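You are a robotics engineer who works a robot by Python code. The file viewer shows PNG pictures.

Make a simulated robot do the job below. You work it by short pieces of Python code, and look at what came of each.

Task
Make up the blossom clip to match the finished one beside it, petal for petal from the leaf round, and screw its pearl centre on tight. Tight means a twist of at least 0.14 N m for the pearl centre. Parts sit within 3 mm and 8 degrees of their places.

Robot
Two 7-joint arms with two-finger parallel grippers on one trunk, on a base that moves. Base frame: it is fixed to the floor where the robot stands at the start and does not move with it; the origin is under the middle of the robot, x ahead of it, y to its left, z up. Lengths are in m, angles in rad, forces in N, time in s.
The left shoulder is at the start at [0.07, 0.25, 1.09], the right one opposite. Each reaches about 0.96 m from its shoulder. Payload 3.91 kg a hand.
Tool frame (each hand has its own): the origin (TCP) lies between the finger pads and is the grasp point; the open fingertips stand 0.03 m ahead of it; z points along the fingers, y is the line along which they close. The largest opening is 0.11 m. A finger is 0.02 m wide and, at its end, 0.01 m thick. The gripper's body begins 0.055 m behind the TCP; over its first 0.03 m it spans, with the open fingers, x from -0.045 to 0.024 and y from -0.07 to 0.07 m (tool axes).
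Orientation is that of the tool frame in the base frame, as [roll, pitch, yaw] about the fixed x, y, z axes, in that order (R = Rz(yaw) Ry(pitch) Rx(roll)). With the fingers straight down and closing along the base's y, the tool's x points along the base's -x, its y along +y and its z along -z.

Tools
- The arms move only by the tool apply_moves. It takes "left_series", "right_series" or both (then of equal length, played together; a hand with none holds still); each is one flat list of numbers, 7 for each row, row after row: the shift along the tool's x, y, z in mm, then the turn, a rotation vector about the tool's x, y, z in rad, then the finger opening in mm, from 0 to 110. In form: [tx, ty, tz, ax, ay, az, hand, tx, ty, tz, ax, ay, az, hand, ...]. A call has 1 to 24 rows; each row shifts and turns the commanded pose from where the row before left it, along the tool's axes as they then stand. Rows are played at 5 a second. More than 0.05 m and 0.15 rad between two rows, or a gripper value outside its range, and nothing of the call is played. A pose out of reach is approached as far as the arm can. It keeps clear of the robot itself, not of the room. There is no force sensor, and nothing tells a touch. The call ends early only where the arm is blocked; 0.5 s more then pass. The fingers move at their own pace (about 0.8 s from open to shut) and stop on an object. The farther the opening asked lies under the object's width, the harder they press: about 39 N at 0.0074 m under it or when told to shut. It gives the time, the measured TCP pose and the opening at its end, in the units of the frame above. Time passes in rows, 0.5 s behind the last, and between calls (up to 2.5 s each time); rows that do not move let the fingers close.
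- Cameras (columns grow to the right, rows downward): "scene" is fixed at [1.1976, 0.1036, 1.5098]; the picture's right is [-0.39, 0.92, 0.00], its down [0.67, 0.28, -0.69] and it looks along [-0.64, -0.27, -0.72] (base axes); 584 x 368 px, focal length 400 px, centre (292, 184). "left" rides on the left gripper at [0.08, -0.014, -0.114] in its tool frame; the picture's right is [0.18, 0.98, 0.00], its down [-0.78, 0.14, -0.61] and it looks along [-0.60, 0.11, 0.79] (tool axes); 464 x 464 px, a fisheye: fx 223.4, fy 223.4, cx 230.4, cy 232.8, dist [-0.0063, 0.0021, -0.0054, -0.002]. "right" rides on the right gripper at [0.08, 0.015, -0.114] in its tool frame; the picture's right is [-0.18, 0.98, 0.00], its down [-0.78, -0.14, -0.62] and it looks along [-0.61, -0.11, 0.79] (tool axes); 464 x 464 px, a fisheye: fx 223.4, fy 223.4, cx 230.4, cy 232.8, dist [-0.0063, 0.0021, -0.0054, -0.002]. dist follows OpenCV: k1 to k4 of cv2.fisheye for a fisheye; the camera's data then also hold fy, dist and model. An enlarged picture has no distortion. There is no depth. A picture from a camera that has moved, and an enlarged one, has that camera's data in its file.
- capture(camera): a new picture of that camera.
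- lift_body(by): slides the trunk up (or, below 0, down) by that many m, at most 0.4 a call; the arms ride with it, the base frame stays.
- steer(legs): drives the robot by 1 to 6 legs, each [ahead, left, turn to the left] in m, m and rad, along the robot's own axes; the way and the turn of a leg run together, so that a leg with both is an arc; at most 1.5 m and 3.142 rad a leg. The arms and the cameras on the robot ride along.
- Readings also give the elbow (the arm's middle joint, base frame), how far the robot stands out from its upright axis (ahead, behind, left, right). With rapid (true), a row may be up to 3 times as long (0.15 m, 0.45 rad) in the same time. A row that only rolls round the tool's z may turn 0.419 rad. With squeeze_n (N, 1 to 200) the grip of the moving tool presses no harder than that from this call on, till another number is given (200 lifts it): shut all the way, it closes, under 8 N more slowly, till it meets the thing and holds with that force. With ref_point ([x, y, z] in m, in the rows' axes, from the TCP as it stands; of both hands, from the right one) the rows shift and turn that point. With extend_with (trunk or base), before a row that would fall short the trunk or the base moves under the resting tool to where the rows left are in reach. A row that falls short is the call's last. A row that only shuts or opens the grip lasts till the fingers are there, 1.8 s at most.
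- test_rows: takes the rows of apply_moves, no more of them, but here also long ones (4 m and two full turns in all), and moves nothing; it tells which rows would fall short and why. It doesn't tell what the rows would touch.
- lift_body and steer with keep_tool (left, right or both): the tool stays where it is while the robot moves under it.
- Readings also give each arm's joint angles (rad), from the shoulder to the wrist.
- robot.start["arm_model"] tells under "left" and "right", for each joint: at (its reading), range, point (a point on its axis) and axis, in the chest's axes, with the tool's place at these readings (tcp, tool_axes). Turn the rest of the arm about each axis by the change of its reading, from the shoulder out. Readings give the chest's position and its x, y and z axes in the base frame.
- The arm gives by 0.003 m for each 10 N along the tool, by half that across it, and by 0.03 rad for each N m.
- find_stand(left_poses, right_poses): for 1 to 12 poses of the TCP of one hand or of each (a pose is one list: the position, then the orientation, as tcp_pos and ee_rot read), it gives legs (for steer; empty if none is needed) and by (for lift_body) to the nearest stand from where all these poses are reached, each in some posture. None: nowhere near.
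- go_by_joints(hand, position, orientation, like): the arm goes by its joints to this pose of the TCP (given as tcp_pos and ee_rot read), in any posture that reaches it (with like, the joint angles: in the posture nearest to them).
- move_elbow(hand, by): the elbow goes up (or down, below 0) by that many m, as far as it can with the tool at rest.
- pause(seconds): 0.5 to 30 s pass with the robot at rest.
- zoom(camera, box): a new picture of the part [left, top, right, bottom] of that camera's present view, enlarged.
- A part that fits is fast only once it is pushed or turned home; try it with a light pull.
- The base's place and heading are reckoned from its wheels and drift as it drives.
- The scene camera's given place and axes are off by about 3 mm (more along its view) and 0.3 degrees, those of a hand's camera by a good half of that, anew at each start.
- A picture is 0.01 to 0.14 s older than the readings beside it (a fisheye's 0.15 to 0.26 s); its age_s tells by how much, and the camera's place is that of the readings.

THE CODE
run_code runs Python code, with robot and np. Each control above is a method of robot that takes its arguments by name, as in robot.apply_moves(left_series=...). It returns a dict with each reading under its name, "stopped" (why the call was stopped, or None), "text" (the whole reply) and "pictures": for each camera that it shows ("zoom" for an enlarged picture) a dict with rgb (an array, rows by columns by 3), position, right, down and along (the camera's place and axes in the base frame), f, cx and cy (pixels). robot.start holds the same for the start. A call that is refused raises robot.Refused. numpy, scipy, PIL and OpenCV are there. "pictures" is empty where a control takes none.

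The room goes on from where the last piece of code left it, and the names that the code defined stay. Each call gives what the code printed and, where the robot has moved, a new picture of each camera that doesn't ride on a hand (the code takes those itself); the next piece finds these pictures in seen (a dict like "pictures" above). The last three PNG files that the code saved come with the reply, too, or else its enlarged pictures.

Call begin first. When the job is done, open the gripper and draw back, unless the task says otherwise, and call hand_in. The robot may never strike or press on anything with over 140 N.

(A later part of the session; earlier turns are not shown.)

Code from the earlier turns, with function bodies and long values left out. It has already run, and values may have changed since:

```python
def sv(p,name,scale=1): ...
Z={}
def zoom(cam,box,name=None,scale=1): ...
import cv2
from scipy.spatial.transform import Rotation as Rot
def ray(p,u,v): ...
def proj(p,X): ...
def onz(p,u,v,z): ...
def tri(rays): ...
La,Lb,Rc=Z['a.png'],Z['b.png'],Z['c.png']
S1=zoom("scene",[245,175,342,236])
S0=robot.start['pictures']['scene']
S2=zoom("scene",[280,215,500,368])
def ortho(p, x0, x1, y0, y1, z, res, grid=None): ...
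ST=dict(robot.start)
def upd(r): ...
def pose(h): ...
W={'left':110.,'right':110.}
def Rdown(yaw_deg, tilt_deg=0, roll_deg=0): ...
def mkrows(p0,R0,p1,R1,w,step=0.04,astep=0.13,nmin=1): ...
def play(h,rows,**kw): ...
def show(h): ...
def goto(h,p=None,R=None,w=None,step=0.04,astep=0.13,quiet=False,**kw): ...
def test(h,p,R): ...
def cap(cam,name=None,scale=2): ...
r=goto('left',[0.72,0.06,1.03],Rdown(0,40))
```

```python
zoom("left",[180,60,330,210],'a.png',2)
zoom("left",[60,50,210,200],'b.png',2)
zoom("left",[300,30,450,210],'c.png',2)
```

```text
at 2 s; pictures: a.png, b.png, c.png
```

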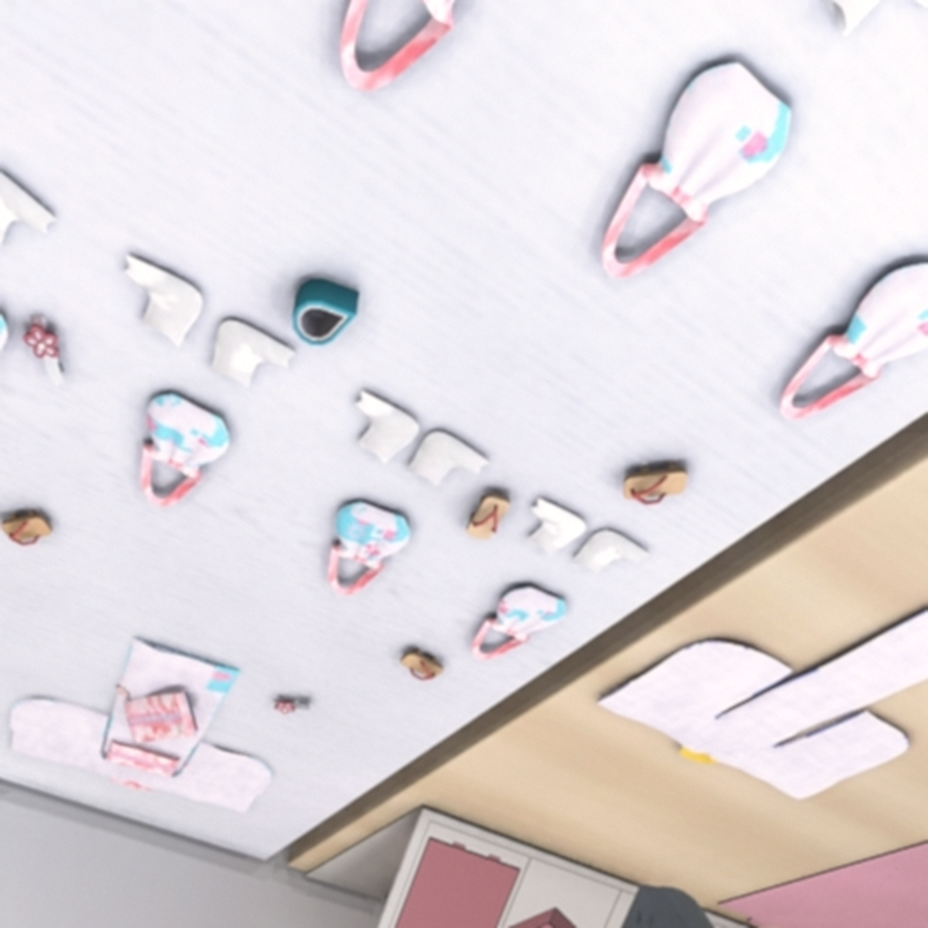

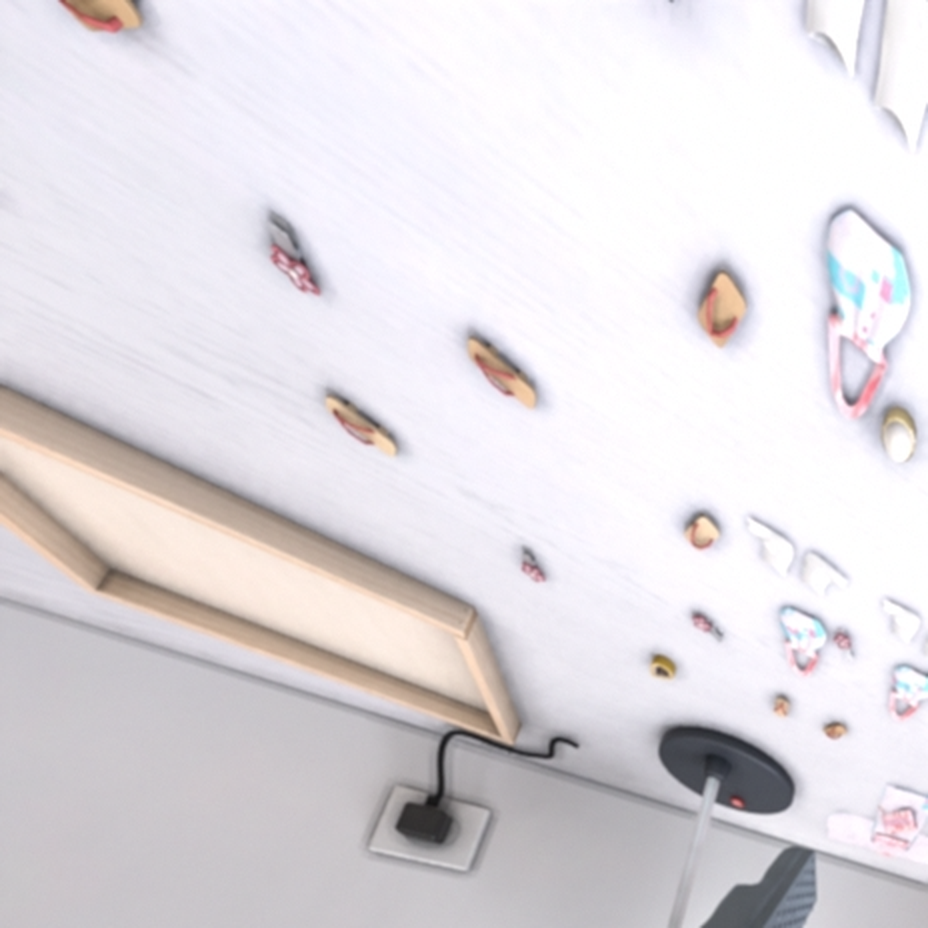

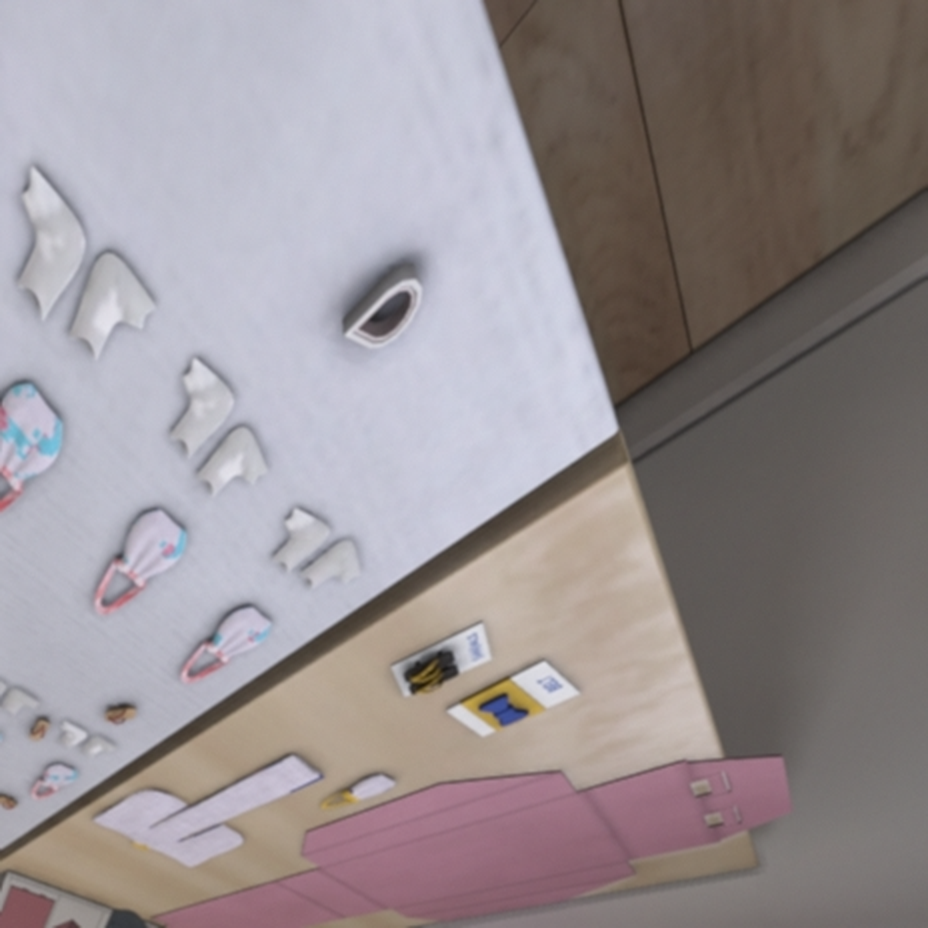

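```python
test('right',[0.66,-0.45,1.03],Rdown(-20,25))
r=goto('right',[0.66,-0.45,1.03],Rdown(-20,25))
cap('right','a.png')
zoom('right',[130,40,330,240],'b.png',2)
zoom('right',[20,90,200,270],'c.png',2)
```

```text
every row is in reach
right t 5.1 pos [ 0.6618 -0.453   1.0296] yaw -19.87 z [ 0.3996 -0.1449 -0.9052] w 0.1098 q [ 1.45  1.07 -1.11  1.66 -1.95  1.64 -2.3 ]
at 5 s; pictures: scene, a.png, b.png, c.png
```

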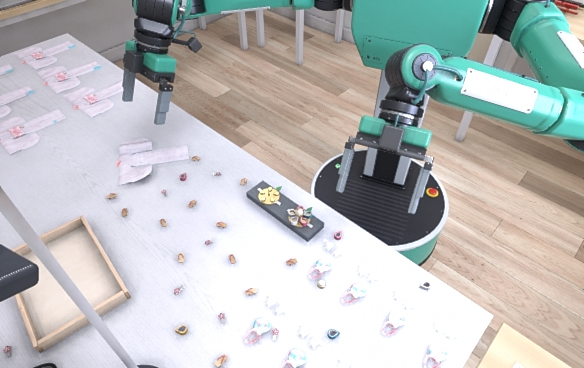

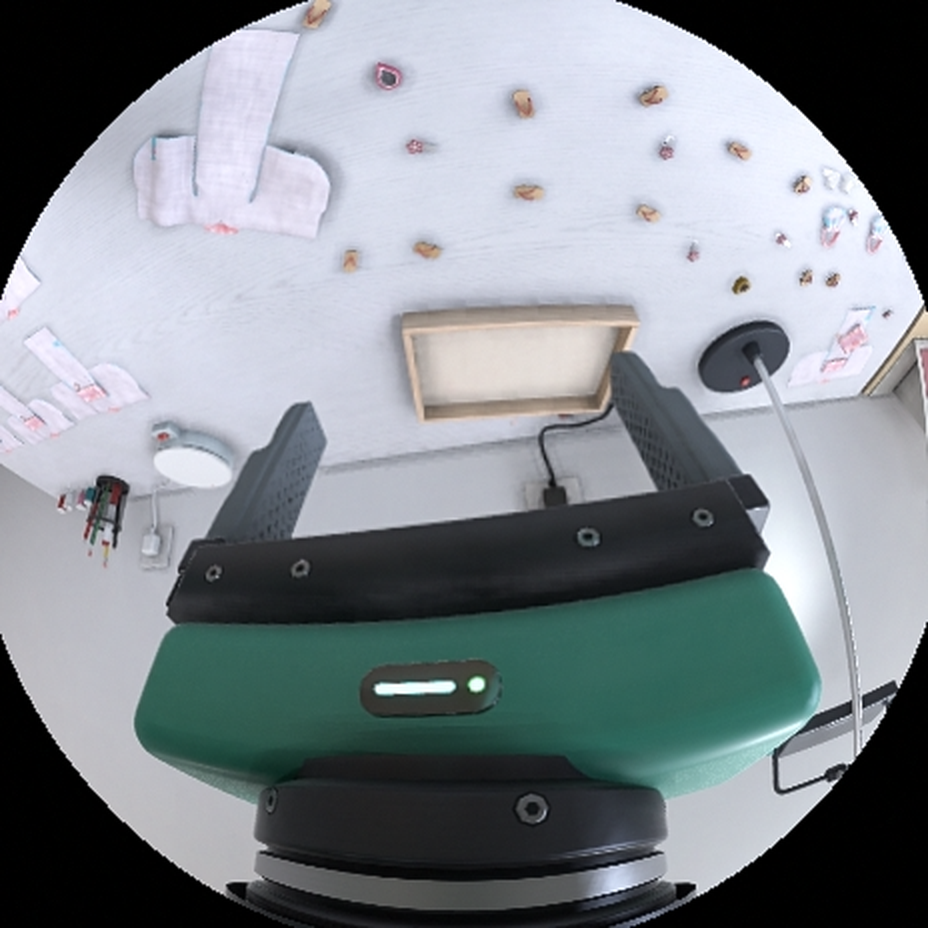

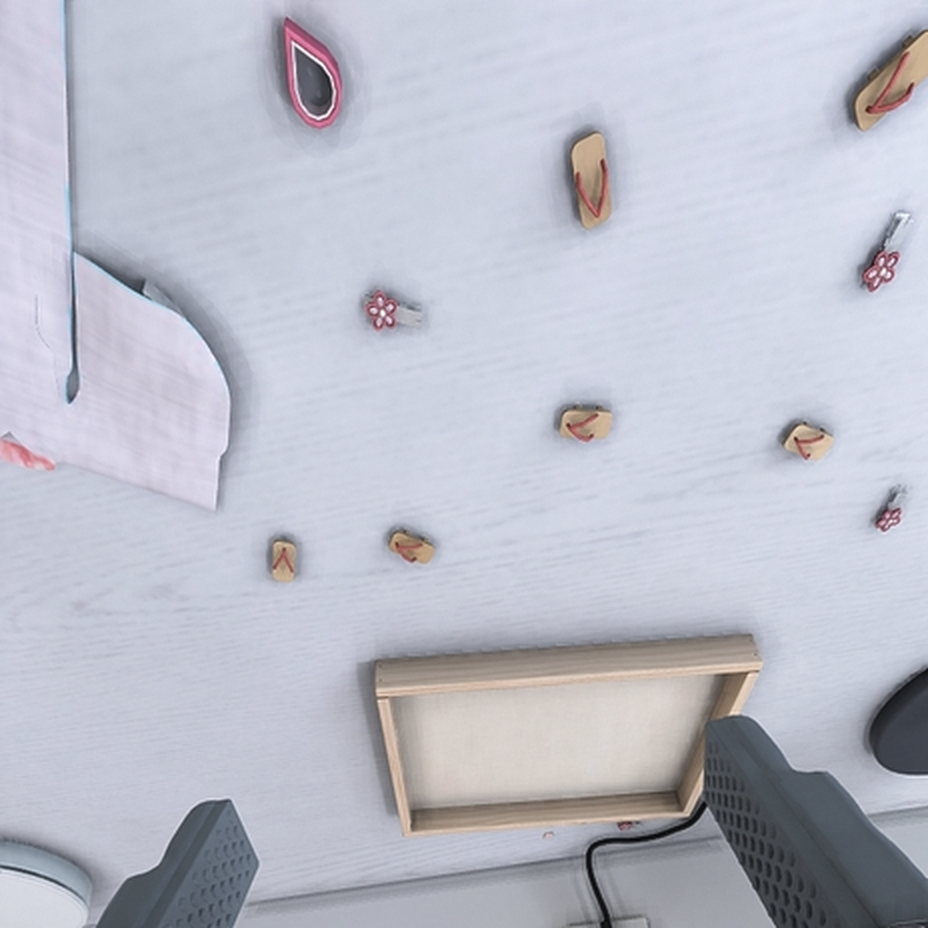

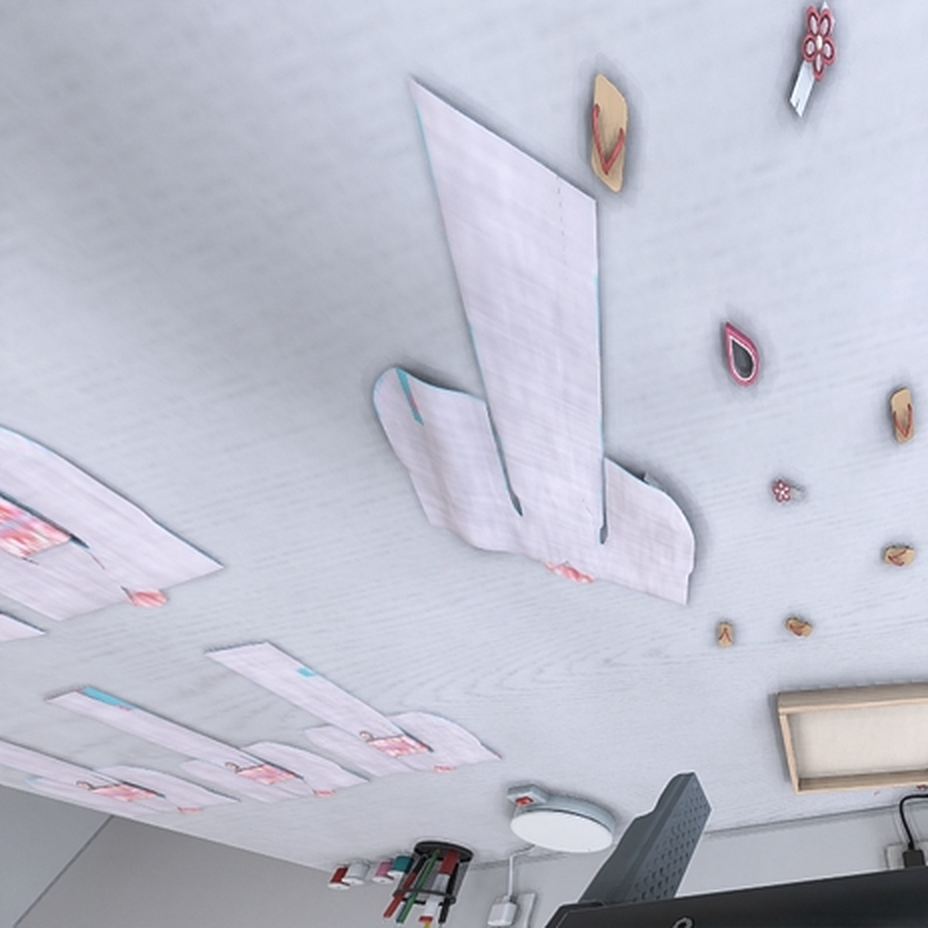

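```python
zoom('right',[125,55,185,115],'a.png',2)
zoom('right',[55,45,175,135],'b.png',2)
zoom('scene',[105,130,202,191],'c.png',2)
```

```text
at 5 s; pictures: a.png, b.png, c.png
```

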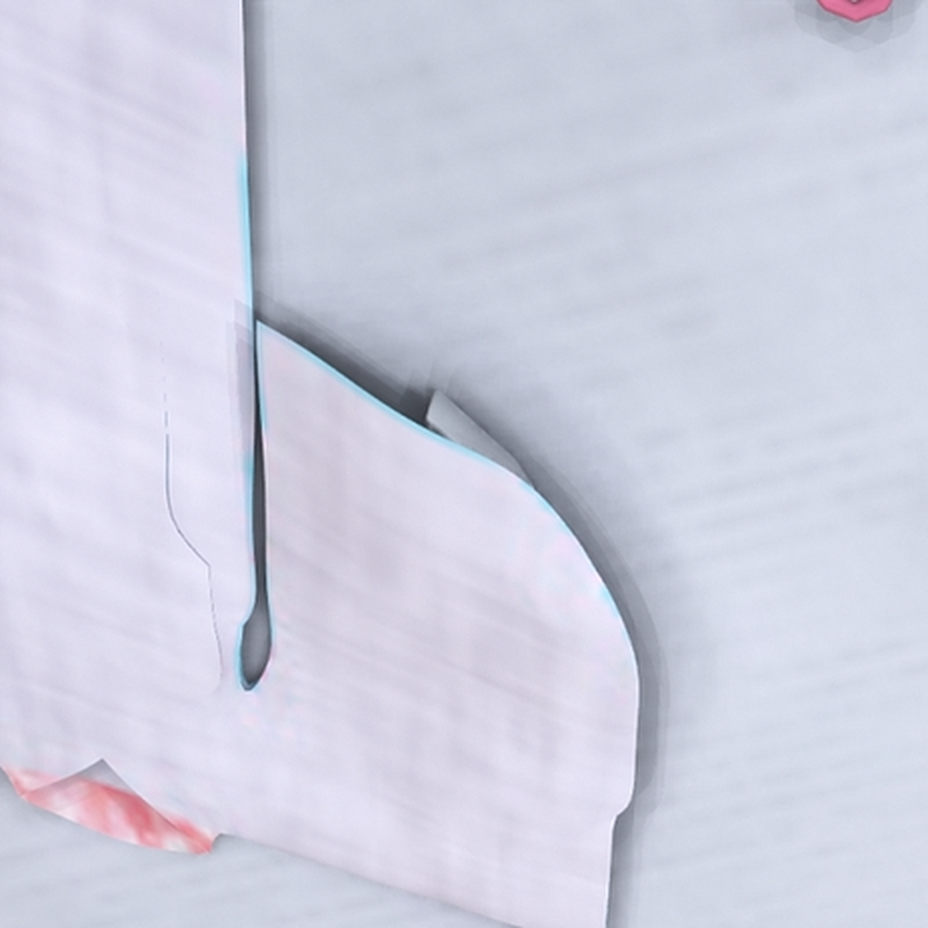

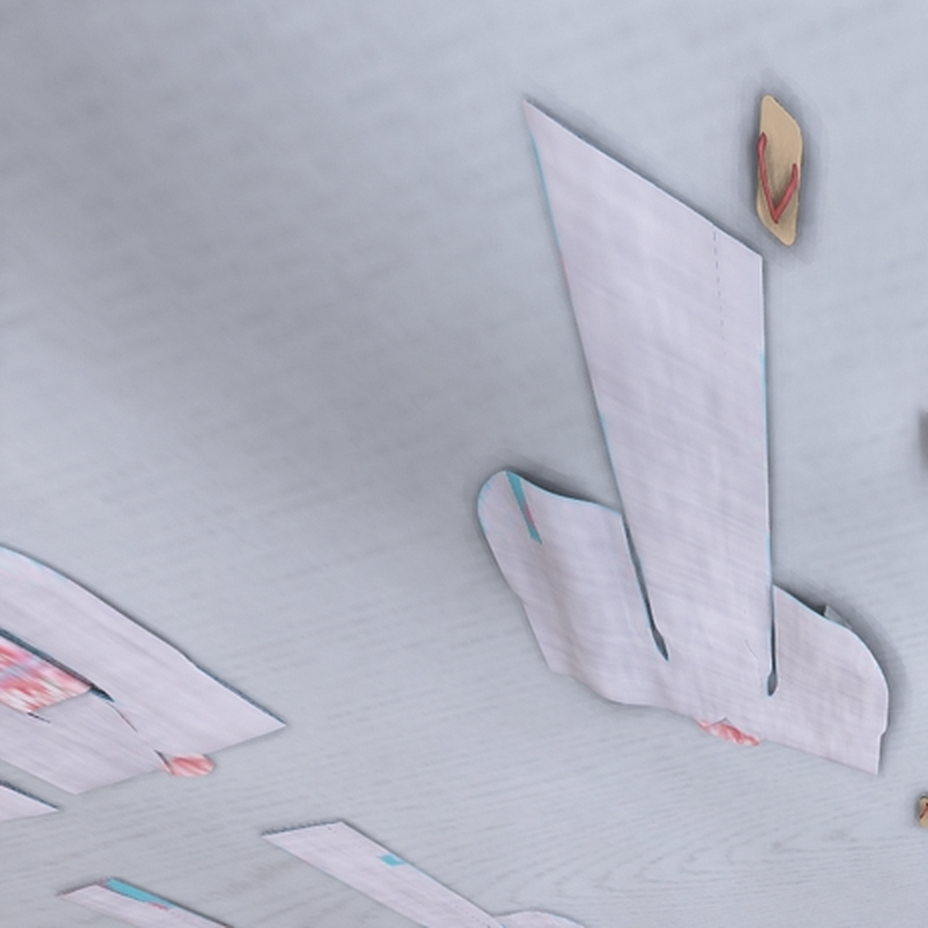

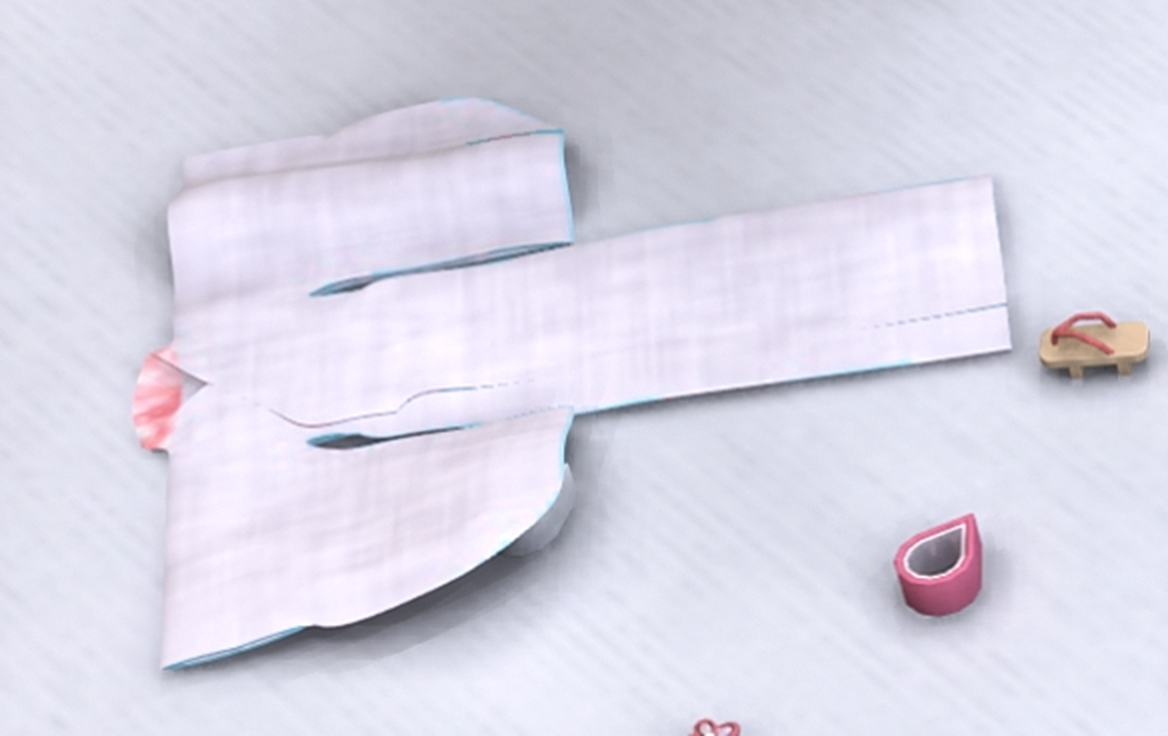

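```python
CAMT={'right':np.array([0.08,0.015,-0.114]),'left':np.array([0.08,-0.014,-0.114])}
def look(cam,X,rad,name=None,scale=2):
    """zoom about world point X, radius rad (m)"""
    p=cap(cam); X=np.array(X,float)
    d=X-p['position']; d/=np.linalg.norm(d)
    a=np.cross(d,p['down']); a/=np.linalg.norm(a); b=np.cross(d,a)
    uv=proj(p,np.array([X+rad*(a*np.cos(t)+b*np.sin(t)) for t in np.linspace(0,2*np.pi,16)]))
    lo=uv.min(0); hi=uv.max(0); H,Wd=p['rgb'].shape[:2]
    box=[max(0,lo[0]),max(0,lo[1]),min(Wd,hi[0]),min(H,hi[1])]
    z=zoom(cam,box,name,scale)
    if cam in('left','right'): z['tcp']=pose(cam)
    return z
goto('left',[0.60,0.25,1.03],Rdown(0,0))
goto('right',[0.69,-0.17,0.95],Rdown(0,0))
goto('right',[0.69,-0.13,0.84],Rdown(0,0))
V=[]
z=look('right',[0.629,-0.1147,0.765],0.05,'a.png'); V.append(z); print(z['f'])
z=look('right',[0.594,-0.2115,0.76],0.05,'b.png'); V.append(z); print(z['f'])
cap('right','c.png')
```

```text
left t 6.8 pos [0.5987 0.2497 1.0311] yaw -0.32 z [ 0.004   0.0026 -1.    ] w 0.1102 q [ 1.67  0.79 -1.36  1.7   1.67 -1.84  0.92]
right t 9.5 pos [ 0.6907 -0.1692  0.9526] yaw -0.32 z [-0.002  -0.0006 -1.    ] w 0.1098 q [ 1.5   0.5  -1.3   1.36 -1.68  1.79 -2.3 ]
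right t 10.6 pos [ 0.6879 -0.1305  0.8413] yaw 0.09 z [-0.003  -0.0006 -1.    ] w 0.1098 q [ 1.37  0.44 -1.37  1.34 -1.78  1.63 -2.26]
577.8
247.6
at 11 s; pictures: scene, a.png, b.png, c.png
```

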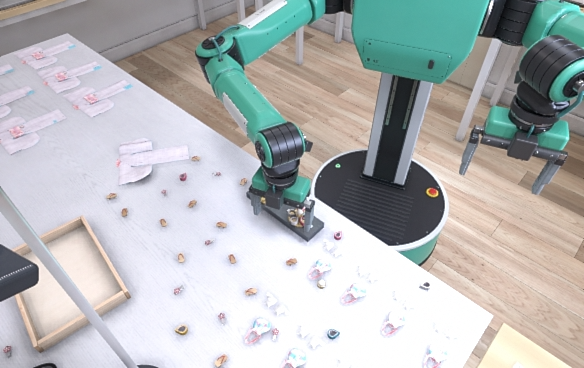

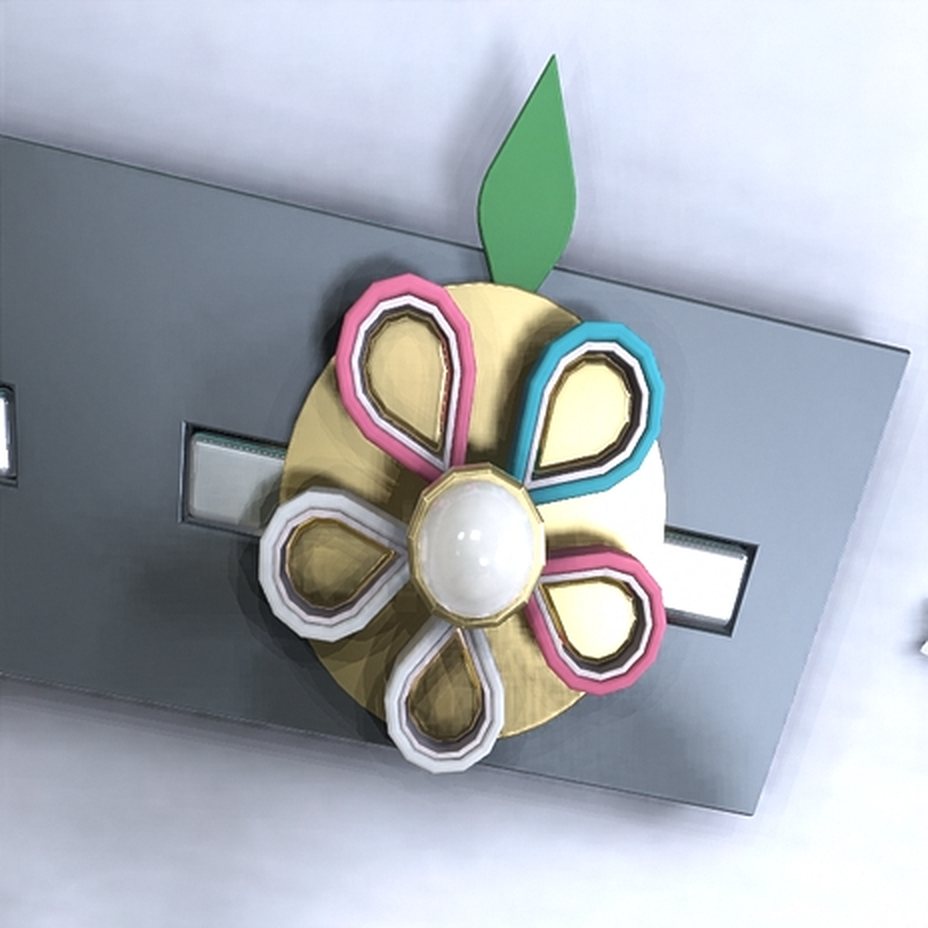

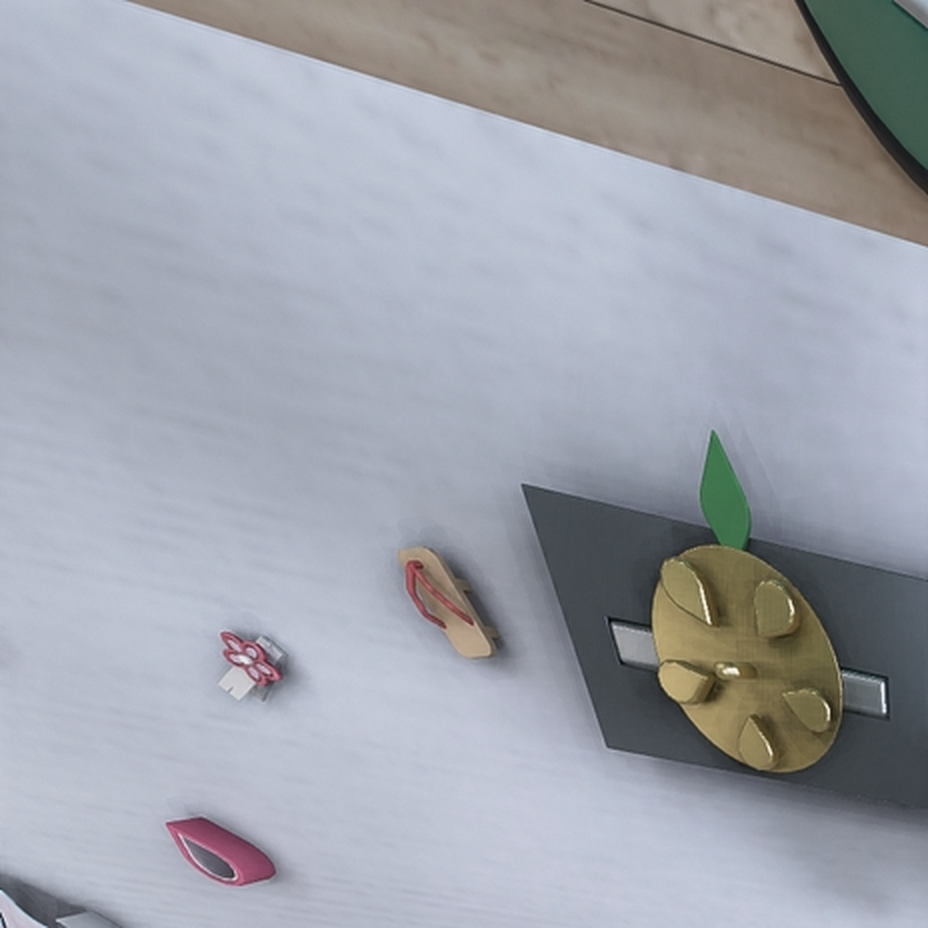

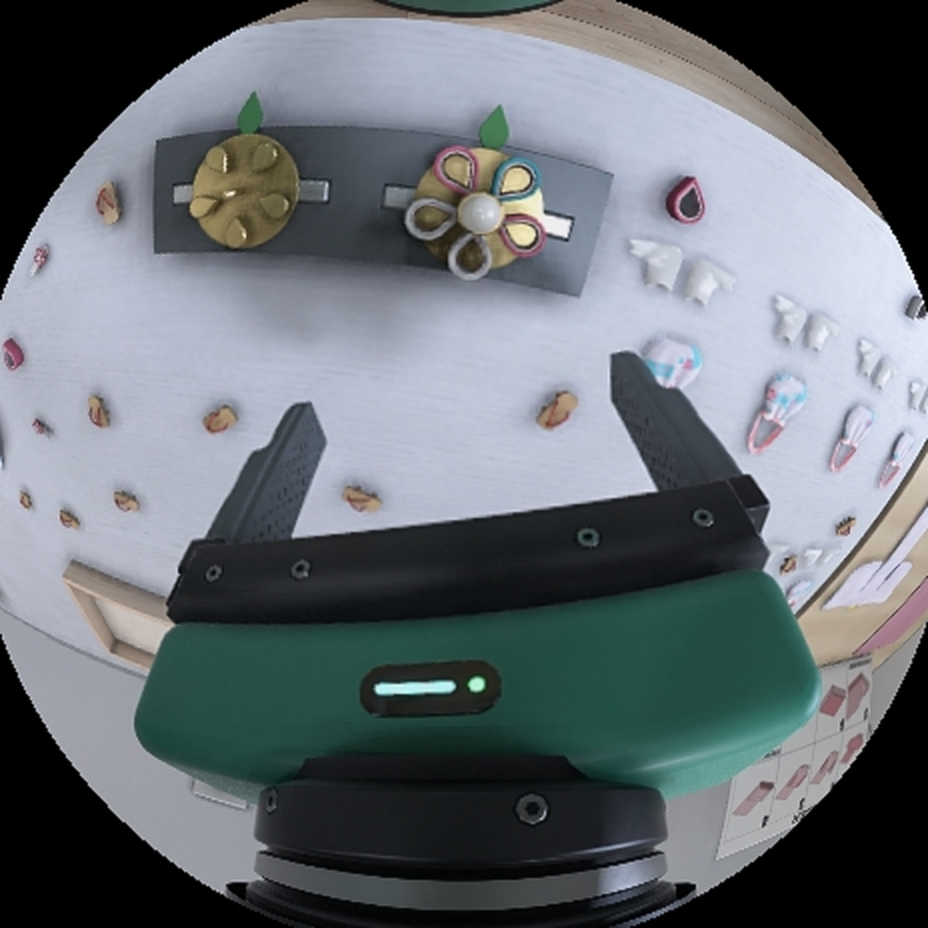

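```python
sv(ortho(V[0],0.58,0.67,-0.16,-0.07,0.768,0.0001,0.01),'a.png')
C0=np.array([0.594,-0.2115,0.757])
def campose(cam,Xc,R):  # TCP for camera position Xc
    return np.array(Xc)-R.apply(CAMT[cam])
R=Rdown(0,0)
goto('right',campose('right',[0.594,-0.2115,0.93],R),R)
VC=[]
z=look('right',C0,0.055,'b.png'); VC.append(z); print(z['f'])
sv(ortho(z,0.54,0.63,-0.255,-0.165,0.76,0.0001,0.01),'c.png')
for i in range(3):
    r=upd(robot.pause(seconds=0.5)); show('right')
```

```text
right t 11.7 pos [ 0.675  -0.227   0.8127] yaw 0.21 z [-0.002   0.0006 -1.    ] w 0.1098 q [ 1.32  0.64 -1.38  1.44 -1.78  1.58 -2.37]
370.6
right t 12.2 pos [ 0.6751 -0.227   0.8129] yaw 0.09 z [-0.003  -0.0006 -1.    ] w 0.1098 q [ 1.32  0.64 -1.38  1.44 -1.78  1.58 -2.37]
right t 12.7 pos [ 0.6749 -0.2271  0.813 ] yaw 0.09 z [ 0.006   0.0036 -1.    ] w 0.1098 q [ 1.32  0.64 -1.37  1.44 -1.78  1.58 -2.37]
right t 13.2 pos [ 0.6747 -0.2266  0.8129] yaw 0.09 z [ 0.004   0.0036 -1.    ] w 0.1098 q [ 1.32  0.64 -1.37  1.44 -1.78  1.58 -2.36]
at 13 s; pictures: scene, a.png, b.png, c.png
```

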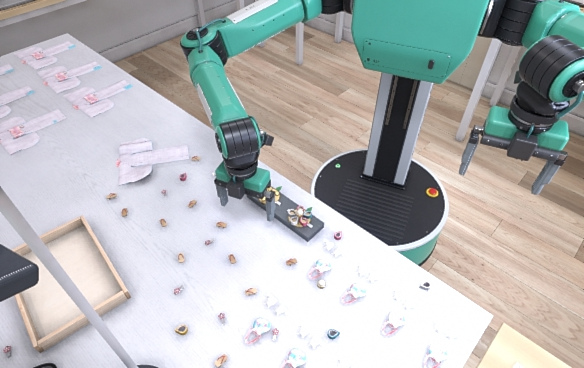

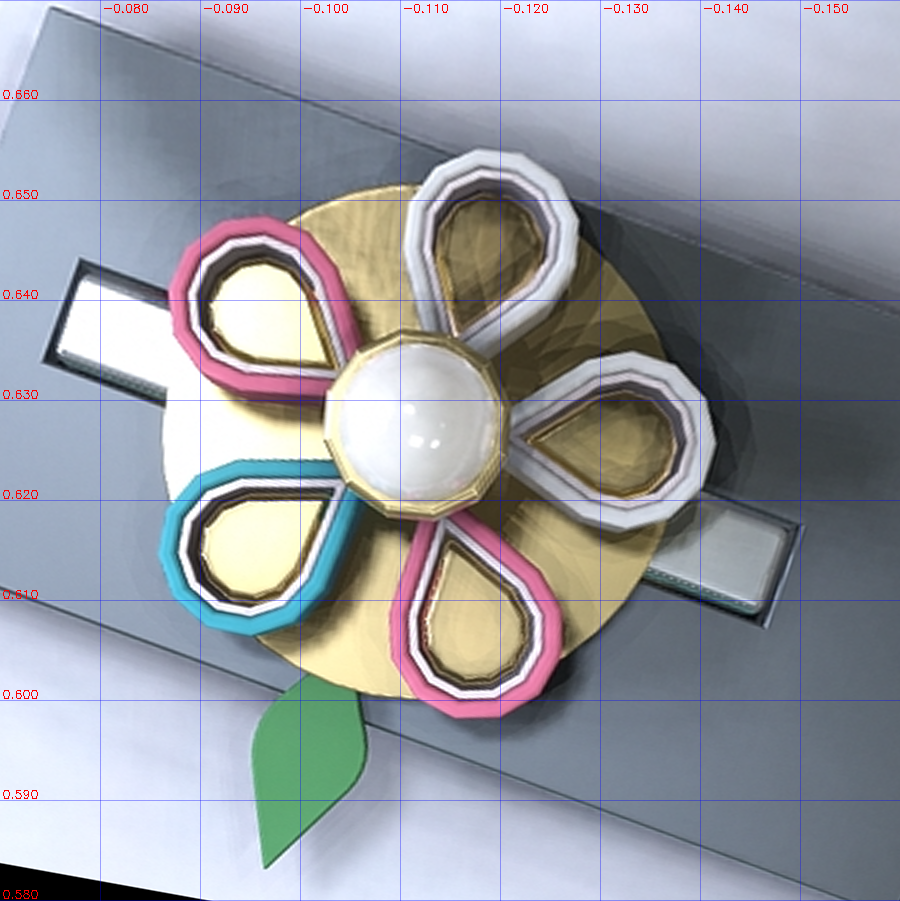

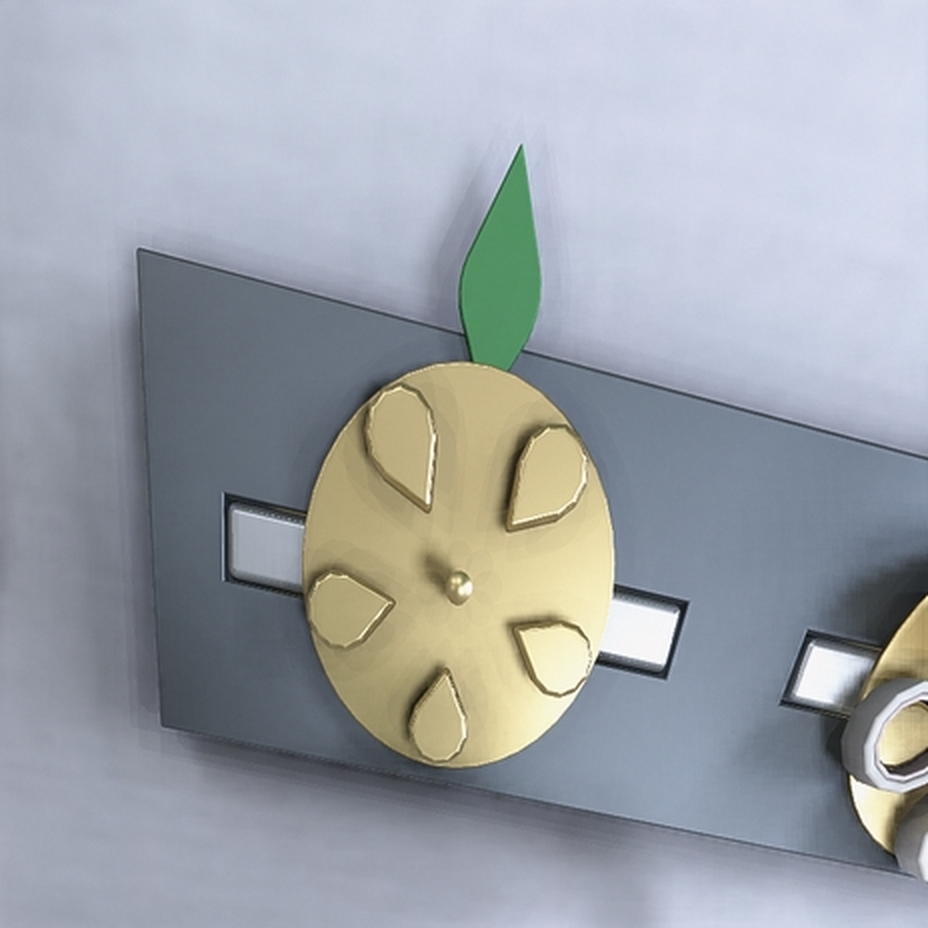

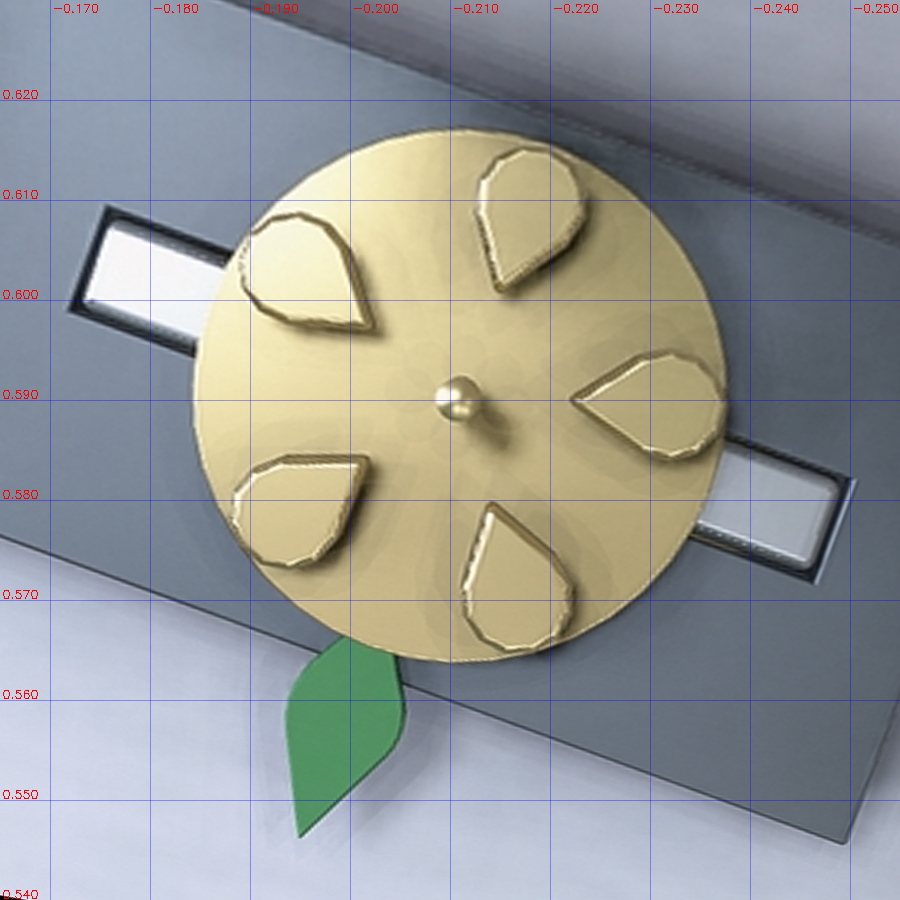

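```python
def camR(p): return np.c_[p['right'],p['down'],p['along']]
ims=[]
for i in range(6):
    r=upd(robot.pause(seconds=0.5))
    z=zoom('right',[170,50,280,150])
    p,R=pose('right')
    pc=R.inv().apply(z['position']-p); Rc_=R.inv()*Rot.from_matrix(camR(z))
    g=cv2.cvtColor(z['rgb'],cv2.COLOR_RGB2GRAY).astype(np.float32)
    ims.append(g)
    sh=cv2.phaseCorrelate(ims[0],g)[0]
    print(p,np.array(ST['right_ee_rot']),z['position'],z['along'],pc,Rc_.as_rotvec(),np.round(sh,2),z['f'],proj(z,C0))
print(ST['right_joint angles'],r['text'])
```

```text
[ 0.6747 -0.2266  0.8129] [ 3.138  0.004 -3.14 ] [ 0.5927 -0.2124  0.9256] [ 0.6105 -0.1046 -0.7851] [ 0.0815  0.0147 -0.113 ] [-0.4847 -0.5781  1.6769] [0. 0.] 635.1 [[255.3127 216.5626]]
[ 0.6747 -0.2266  0.8129] [ 3.138  0.004 -3.14 ] [ 0.5927 -0.2124  0.9256] [ 0.6106 -0.1046 -0.785 ] [ 0.0815  0.0147 -0.113 ] [-0.4848 -0.5781  1.677 ] [-0.02 -0.07] 635.1 [[255.233  216.4195]]
[ 0.6747 -0.2266  0.8129] [ 3.138  0.004 -3.14 ] [ 0.5927 -0.2124  0.9256] [ 0.6105 -0.1047 -0.785 ] [ 0.0815  0.0147 -0.113 ] [-0.4848 -0.5781  1.677 ] [ 0.01 -0.08] 635.1 [[255.233  216.4187]]
[ 0.6747 -0.2266  0.8129] [ 3.138  0.004 -3.14 ] [ 0.5927 -0.2124  0.9256] [ 0.6105 -0.1047 -0.785 ] [ 0.0815  0.0147 -0.113 ] [-0.4847 -0.5782  1.677 ] [ 0.07 -0.07] 635.1 [[255.3134 216.4187]]
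[ 0.6747 -0.2266  0.8129] [ 3.138  0.004 -3.14 ] [ 0.5927 -0.2124  0.9256] [ 0.6105 -0.1047 -0.785 ] [ 0.0815  0.0147 -0.113 ] [-0.4848 -0.5781  1.677 ] [ 0.05 -0.09] 635.1 [[255.233  216.4187]]
[ 0.6747 -0.2266  0.8129] [ 3.138  0.004 -3.14 ] [ 0.5927 -0.2124  0.9256] [ 0.6105 -0.1047 -0.785 ] [ 0.0815  0.0147 -0.113 ] [-0.4847 -0.5782  1.677 ] [ 0.05 -0.05] 635.1 [[255.3134 216.4187]]
[1.316, 0.642, -1.374, 1.445, -1.782, 1.578, -2.363] t: 16.2
left_tcp_pos: [0.599, 0.2499, 1.0307]
left_ee_rot: [3.141, 0.003, 3.137]
left_width: 0.1102
left_joint angles: [1.693, 0.796, -1.381, 1.693, 1.688, -1.829, 0.915]
left_elbow: [0.3616, 0.5221, 1.1255]
right_tcp_pos: [0.6747, -0.2266, 0.8129]
right_ee_rot: [3.138, 0.004, -3.14]
right_width: 0.1098
right_joint angles: [1.316, 0.642, -1.374, 1.445, -1.782, 1.578, -2.363]
right_elbow: [0.3935, -0.4763, 1.0068]
trunk travel left (down, up): [-0.521, 0.419]
robot x, y, heading: [0.0001, -0.0024, -0.001]
stands out: [0.729, 0.29, 0.601, 0.554]
chest position: [0.0053, 0.0004, 1.0857]
chest axes: [[1.0, 0.0, -0.0044], [0.0, 1.0, -0.0002], [0.0044, 0.0002, 1.0]]
at 16 s; pictures: scene, 057_zoom.png, 059_zoom.png, 061_zoom.png
```

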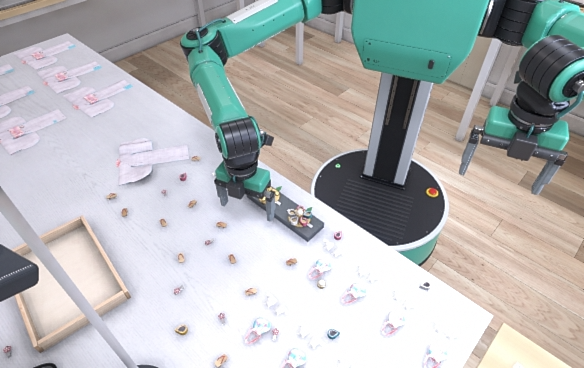

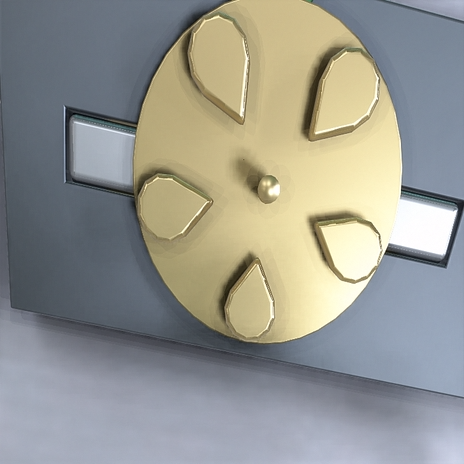

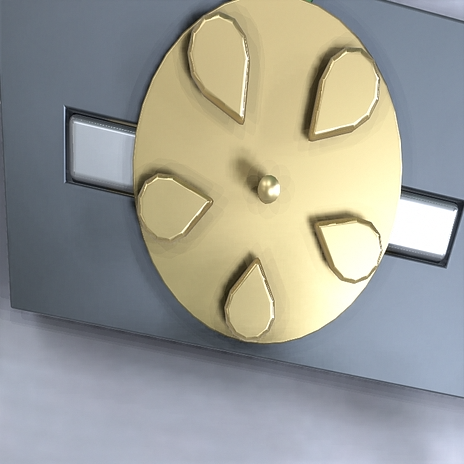

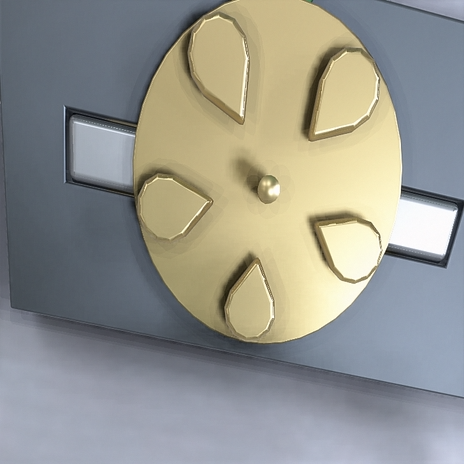

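```python
goto('right',[0.50,-0.30,0.98],Rdown(0))
goto('left',[0.45,0.35,1.03],Rdown(0))
def P6(p,R): return [float(x) for x in (*p,*R.as_euler('xyz'))]
print(robot.find_stand(right_poses=[P6([0.866,0.053,0.77],Rdown(0)),P6([0.687,0.203,0.77],Rdown(0)),P6([0.6,-0.66,0.77],Rdown(0)),P6([0.59,-0.21,0.78],Rdown(0))])['text'])
r=upd(robot.steer(legs=[[0.14,0.03,0.0]])); print(r['text'])
```

```text
right t 18.1 pos [ 0.4989 -0.2993  0.9796] yaw 0.15 z [ 0.003  -0.0016 -1.    ] w 0.1098 q [ 1.47  1.05 -1.2   2.04 -1.49  1.84 -2.14]
left t 20.0 pos [0.4483 0.3518 1.0306] yaw 0.21 z [-0.003   0.0036 -1.    ] w 0.1102 q [ 1.73  1.24 -1.35  2.12  1.82 -1.86  0.93]
legs: [[0.225, 0.075, 0.0]]
by: 0.0
t: 22.0
left_tcp_pos: [0.5844, 0.376, 1.0326]
left_ee_rot: [3.139, -0.004, 3.139]
left_width: 0.1102
left_joint angles: [1.731, 1.234, -1.347, 2.119, 1.817, -1.861, 0.93]
left_elbow: [0.3549, 0.6488, 1.1125]
right_tcp_pos: [0.633, -0.2726, 0.9806]
right_ee_rot: [-3.137, 0.0, 3.137]
right_width: 0.1098
right_joint angles: [1.475, 1.045, -1.208, 2.04, -1.491, 1.843, -2.147]
right_elbow: [0.421, -0.562, 1.068]
trunk travel left (down, up): [-0.52, 0.42]
robot x, y, heading: [0.1347, 0.0295, -0.001]
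stands out: [0.553, 0.29, 0.698, 0.666]
chest position: [0.1372, 0.0291, 1.0852]
chest axes: [[1.0, -0.0045, -0.0029], [0.0045, 1.0, -0.0001], [0.0029, 0.0001, 1.0]]
at 22 s; pictures: scene
```

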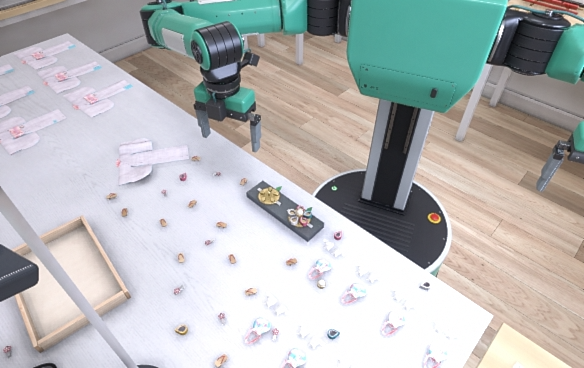

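```python
for nm,p in [('teal',[0.866,0.053,0.77]),('whiteA',[0.687,0.203,0.77]),('pinkA',[0.633,-0.013,0.77]),('clip',[0.59,-0.21,0.78]),('kim',[0.6,-0.62,0.77])]:
    for yaw in (-90,0,90,150):
        print(nm,yaw,end=': '); test('right',p,Rdown(yaw))
```

```text
teal -90: every row is in reach
teal 0: every row is in reach
teal 90: right hand would fall short: row 4, 5, 6 (row 4: joint 7 at its end (1 is at the shoulder); short by 0.035 m and 0.14 rad; another posture of the arm reaches the last pose; with extend_with the robot looks for a place from which the rows are in reach)
teal 150: right hand would fall short: row 4, 5, 6, 7, 8, 9 (row 4: joint 7 at its end (1 is at the shoulder); short by 0.038 m and 0.227 rad; another posture of the arm reaches the last pose; with extend_with the robot looks for a place from which the rows are in reach)
whiteA -90: every row is in reach
whiteA 0: every row is in reach
whiteA 90: right hand would fall short: row 5, 6 (row 5: joint 7 at its end (1 is at the shoulder); short by 0.005 m and 0.017 rad; another posture of the arm reaches the last pose; with extend_with the robot looks for a place from which the rows are in reach)
whiteA 150: right hand would fall short: row 5, 6, 7, 8, 9 (row 5: joint 7 at its end (1 is at the shoulder); short by 0.045 m and 0.227 rad; another posture of the arm reaches the last pose; with extend_with the robot looks for a place from which the rows are in reach)
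pinkA -90: every row is in reach
pinkA 0: every row is in reach
pinkA 90: right hand would fall short: row 5, 6 (row 5: joint 7 at its end (1 is at the shoulder); short by 0.005 m and 0.017 rad; another posture of the arm reaches the last pose; with extend_with the robot looks for a place from which the rows are in reach)
pinkA 150: right hand would fall short: row 4, 5, 6, 7, 8, 9 (row 4: joint 7 at its end (1 is at the shoulder); short by 0.007 m and 0.07 rad; another posture of the arm reaches the last pose; with extend_with the robot looks for a place from which the rows are in reach)
clip -90: every row is in reach
clip 0: every row is in reach
clip 90: right hand would fall short: row 4, 5, 6 (row 4: joint 7 at its end (1 is at the shoulder); short by 0.008 m and 0.052 rad; another posture of the arm reaches the last pose; with extend_with the robot looks for a place from which the rows are in reach)
clip 150: right hand would fall short: row 4, 5, 6, 7, 8, 9 (row 4: joint 7 at its end (1 is at the shoulder); short by 0.018 m and 0.227 rad; another posture of the arm reaches the last pose; with extend_with the robot looks for a place from which the rows are in reach)
kim -90: every row is in reach
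kim 0: right hand would fall short: row 5 (row 5: joint 7 at its end (1 is at the shoulder); short by 0.029 m and 0.0 rad; another posture of the arm reaches the last pose; with extend_with the robot looks for a place from which the rows are in reach)
kim 90: right hand would fall short: row 3, 4, 5, 6 (row 3: joint 7 at its end (1 is at the shoulder); short by 0.062 m and 0.244 rad; another posture of the arm reaches the last pose; with extend_with the robot looks for a place from which the rows are in reach)
kim 150: right hand would fall short: row 3, 4, 5, 6, 7, 8, 9 (row 3: joint 7 at its end (1 is at the shoulder); short by 0.036 m and 0.227 rad; another posture of the arm reaches the last pose; with extend_with the robot looks for a place from which the rows are in reach)
at 22 s; pictures: scene
```

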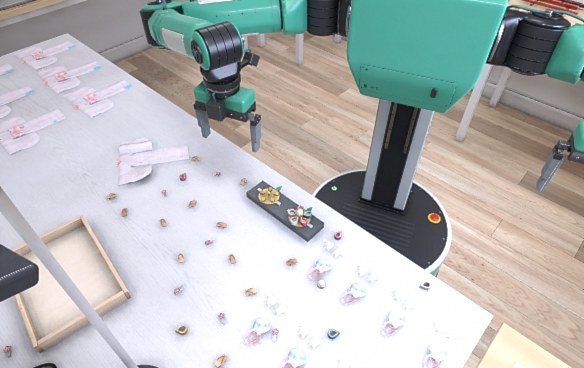

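```python
goto('right',[0.594,-0.2115,0.85],Rdown(0))
for i in range(3):
    play('right',[[0,0,0,0,0,0,110]]); show('right')
for i in range(3):
    play('right',[[1,0,0,0,0,0,110]]); show('right')
for i in range(3):
    play('right',[[0,0,1,0,0,0,110]]); show('right')
def settle(h,t=0.8):
    upd(robot.pause(seconds=t))
VC=[]
for yaw,zz,dx in [(0,0.83,0),(-60,0.83,0),(-120,0.83,0),(-180,0.83,0),(-240,0.83,0)]:
    r=goto('right',[0.594+dx,-0.2115,zz],Rdown(yaw))
    if r['stopped']: break
    settle('right')
    z=look('right',C0,0.055); VC.append(z)
    p,R=z['tcp']; print('  ',R.inv().apply(z['position']-p),(R.inv()*Rot.from_matrix(camR(z))).as_rotvec(),z['f'])
sv(np.hstack([v['rgb'] for v in VC[:3]]),'a.png')
sv(np.hstack([v['rgb'] for v in VC[3:]]),'b.png')
```

```text
right t 23.2 pos [ 0.5915 -0.2117  0.8489] yaw -0.26 z [-0.     -0.0066 -1.    ] w 0.1098 q [ 1.25  0.98 -1.33  2.19 -1.74  1.65 -1.96]
right t 23.4 pos [ 0.5915 -0.2117  0.8491] yaw -0.26 z [-0.     -0.0046 -1.    ] w 0.1098 q [ 1.25  0.98 -1.33  2.19 -1.74  1.65 -1.96]
right t 23.7 pos [ 0.5917 -0.2118  0.8493] yaw -0.26 z [-0.     -0.0046 -1.    ] w 0.1098 q [ 1.25  0.98 -1.33  2.19 -1.74  1.65 -1.96]
right t 24.0 pos [ 0.5918 -0.2119  0.8493] yaw -0.26 z [-0.     -0.0046 -1.    ] w 0.1098 q [ 1.25  0.98 -1.33  2.19 -1.74  1.65 -1.96]
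right t 24.3 pos [ 0.5918 -0.2119  0.8494] yaw -0.26 z [-0.     -0.0046 -1.    ] w 0.1098 q [ 1.25  0.98 -1.33  2.19 -1.74  1.65 -1.96]
right t 24.8 pos [ 0.5919 -0.2111  0.8491] yaw -0.26 z [-0.     -0.0046 -1.    ] w 0.1098 q [ 1.25  0.98 -1.33  2.19 -1.74  1.65 -1.96]
right t 25.4 pos [ 0.5909 -0.2117  0.8491] yaw -0.26 z [ 0.001  -0.0046 -1.    ] w 0.1098 q [ 1.25  0.98 -1.33  2.2  -1.73  1.65 -1.96]
right t 25.7 pos [ 0.5899 -0.2116  0.8488] yaw -0.26 z [-0.     -0.0046 -1.    ] w 0.1098 q [ 1.25  0.98 -1.33  2.2  -1.74  1.65 -1.96]
right t 26.2 pos [ 0.5899 -0.2107  0.8466] yaw -0.26 z [-0.     -0.0046 -1.    ] w 0.1098 q [ 1.24  0.98 -1.33  2.2  -1.74  1.65 -1.96]
right t 26.7 pos [ 0.5902 -0.2128  0.8462] yaw -0.26 z [-0.     -0.0046 -1.    ] w 0.1098 q [ 1.24  0.98 -1.33  2.2  -1.74  1.65 -1.96]
right t 27.4 pos [ 0.5936 -0.2112  0.829 ] yaw 0.32 z [-0.004   0.0046 -1.    ] w 0.1098 q [ 1.22  0.98 -1.35  2.18 -1.77  1.62 -1.98]
   [ 0.08    0.0149 -0.1118] [-0.4825 -0.5757  1.6779] 770.6
right t 30.3 pos [ 0.5965 -0.2103  0.8325] yaw -60.02 z [-0.0026 -0.0027 -1.    ] w 0.1098 q [ 1.18  0.96 -1.29  2.17 -1.78  1.66 -0.93]
   [ 0.081   0.0142 -0.1108] [-0.4825 -0.5788  1.677 ] 773.6
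right t 33.3 pos [ 0.5929 -0.2104  0.8299] yaw -120.07 z [ 0.     -0.0012 -1.    ] w 0.1098 q [ 1.14  0.96 -1.25  2.18 -1.79  1.68  0.12]
   [ 0.0793  0.0142 -0.1128] [-0.4828 -0.5767  1.6786] 772.1
right t 36.3 pos [ 0.5933 -0.2122  0.8314] yaw 179.66 z [-0.003   0.0026 -1.    ] w 0.1098 q [ 1.08  0.96 -1.18  2.18 -1.81  1.7   1.16]
   [ 0.0784  0.014  -0.1115] [-0.4804 -0.5772  1.6775] 766.1
right t 39.3 pos [ 0.5946 -0.2125  0.829 ] yaw 120.13 z [-0.001   0.0006 -1.    ] w 0.1098 q [ 1.03  0.94 -1.12  2.18 -1.83  1.74  2.18]
   [ 0.0789  0.0143 -0.1121] [-0.4819 -0.5804  1.6768] 769.1
at 40 s; pictures: scene, a.png, b.png
```

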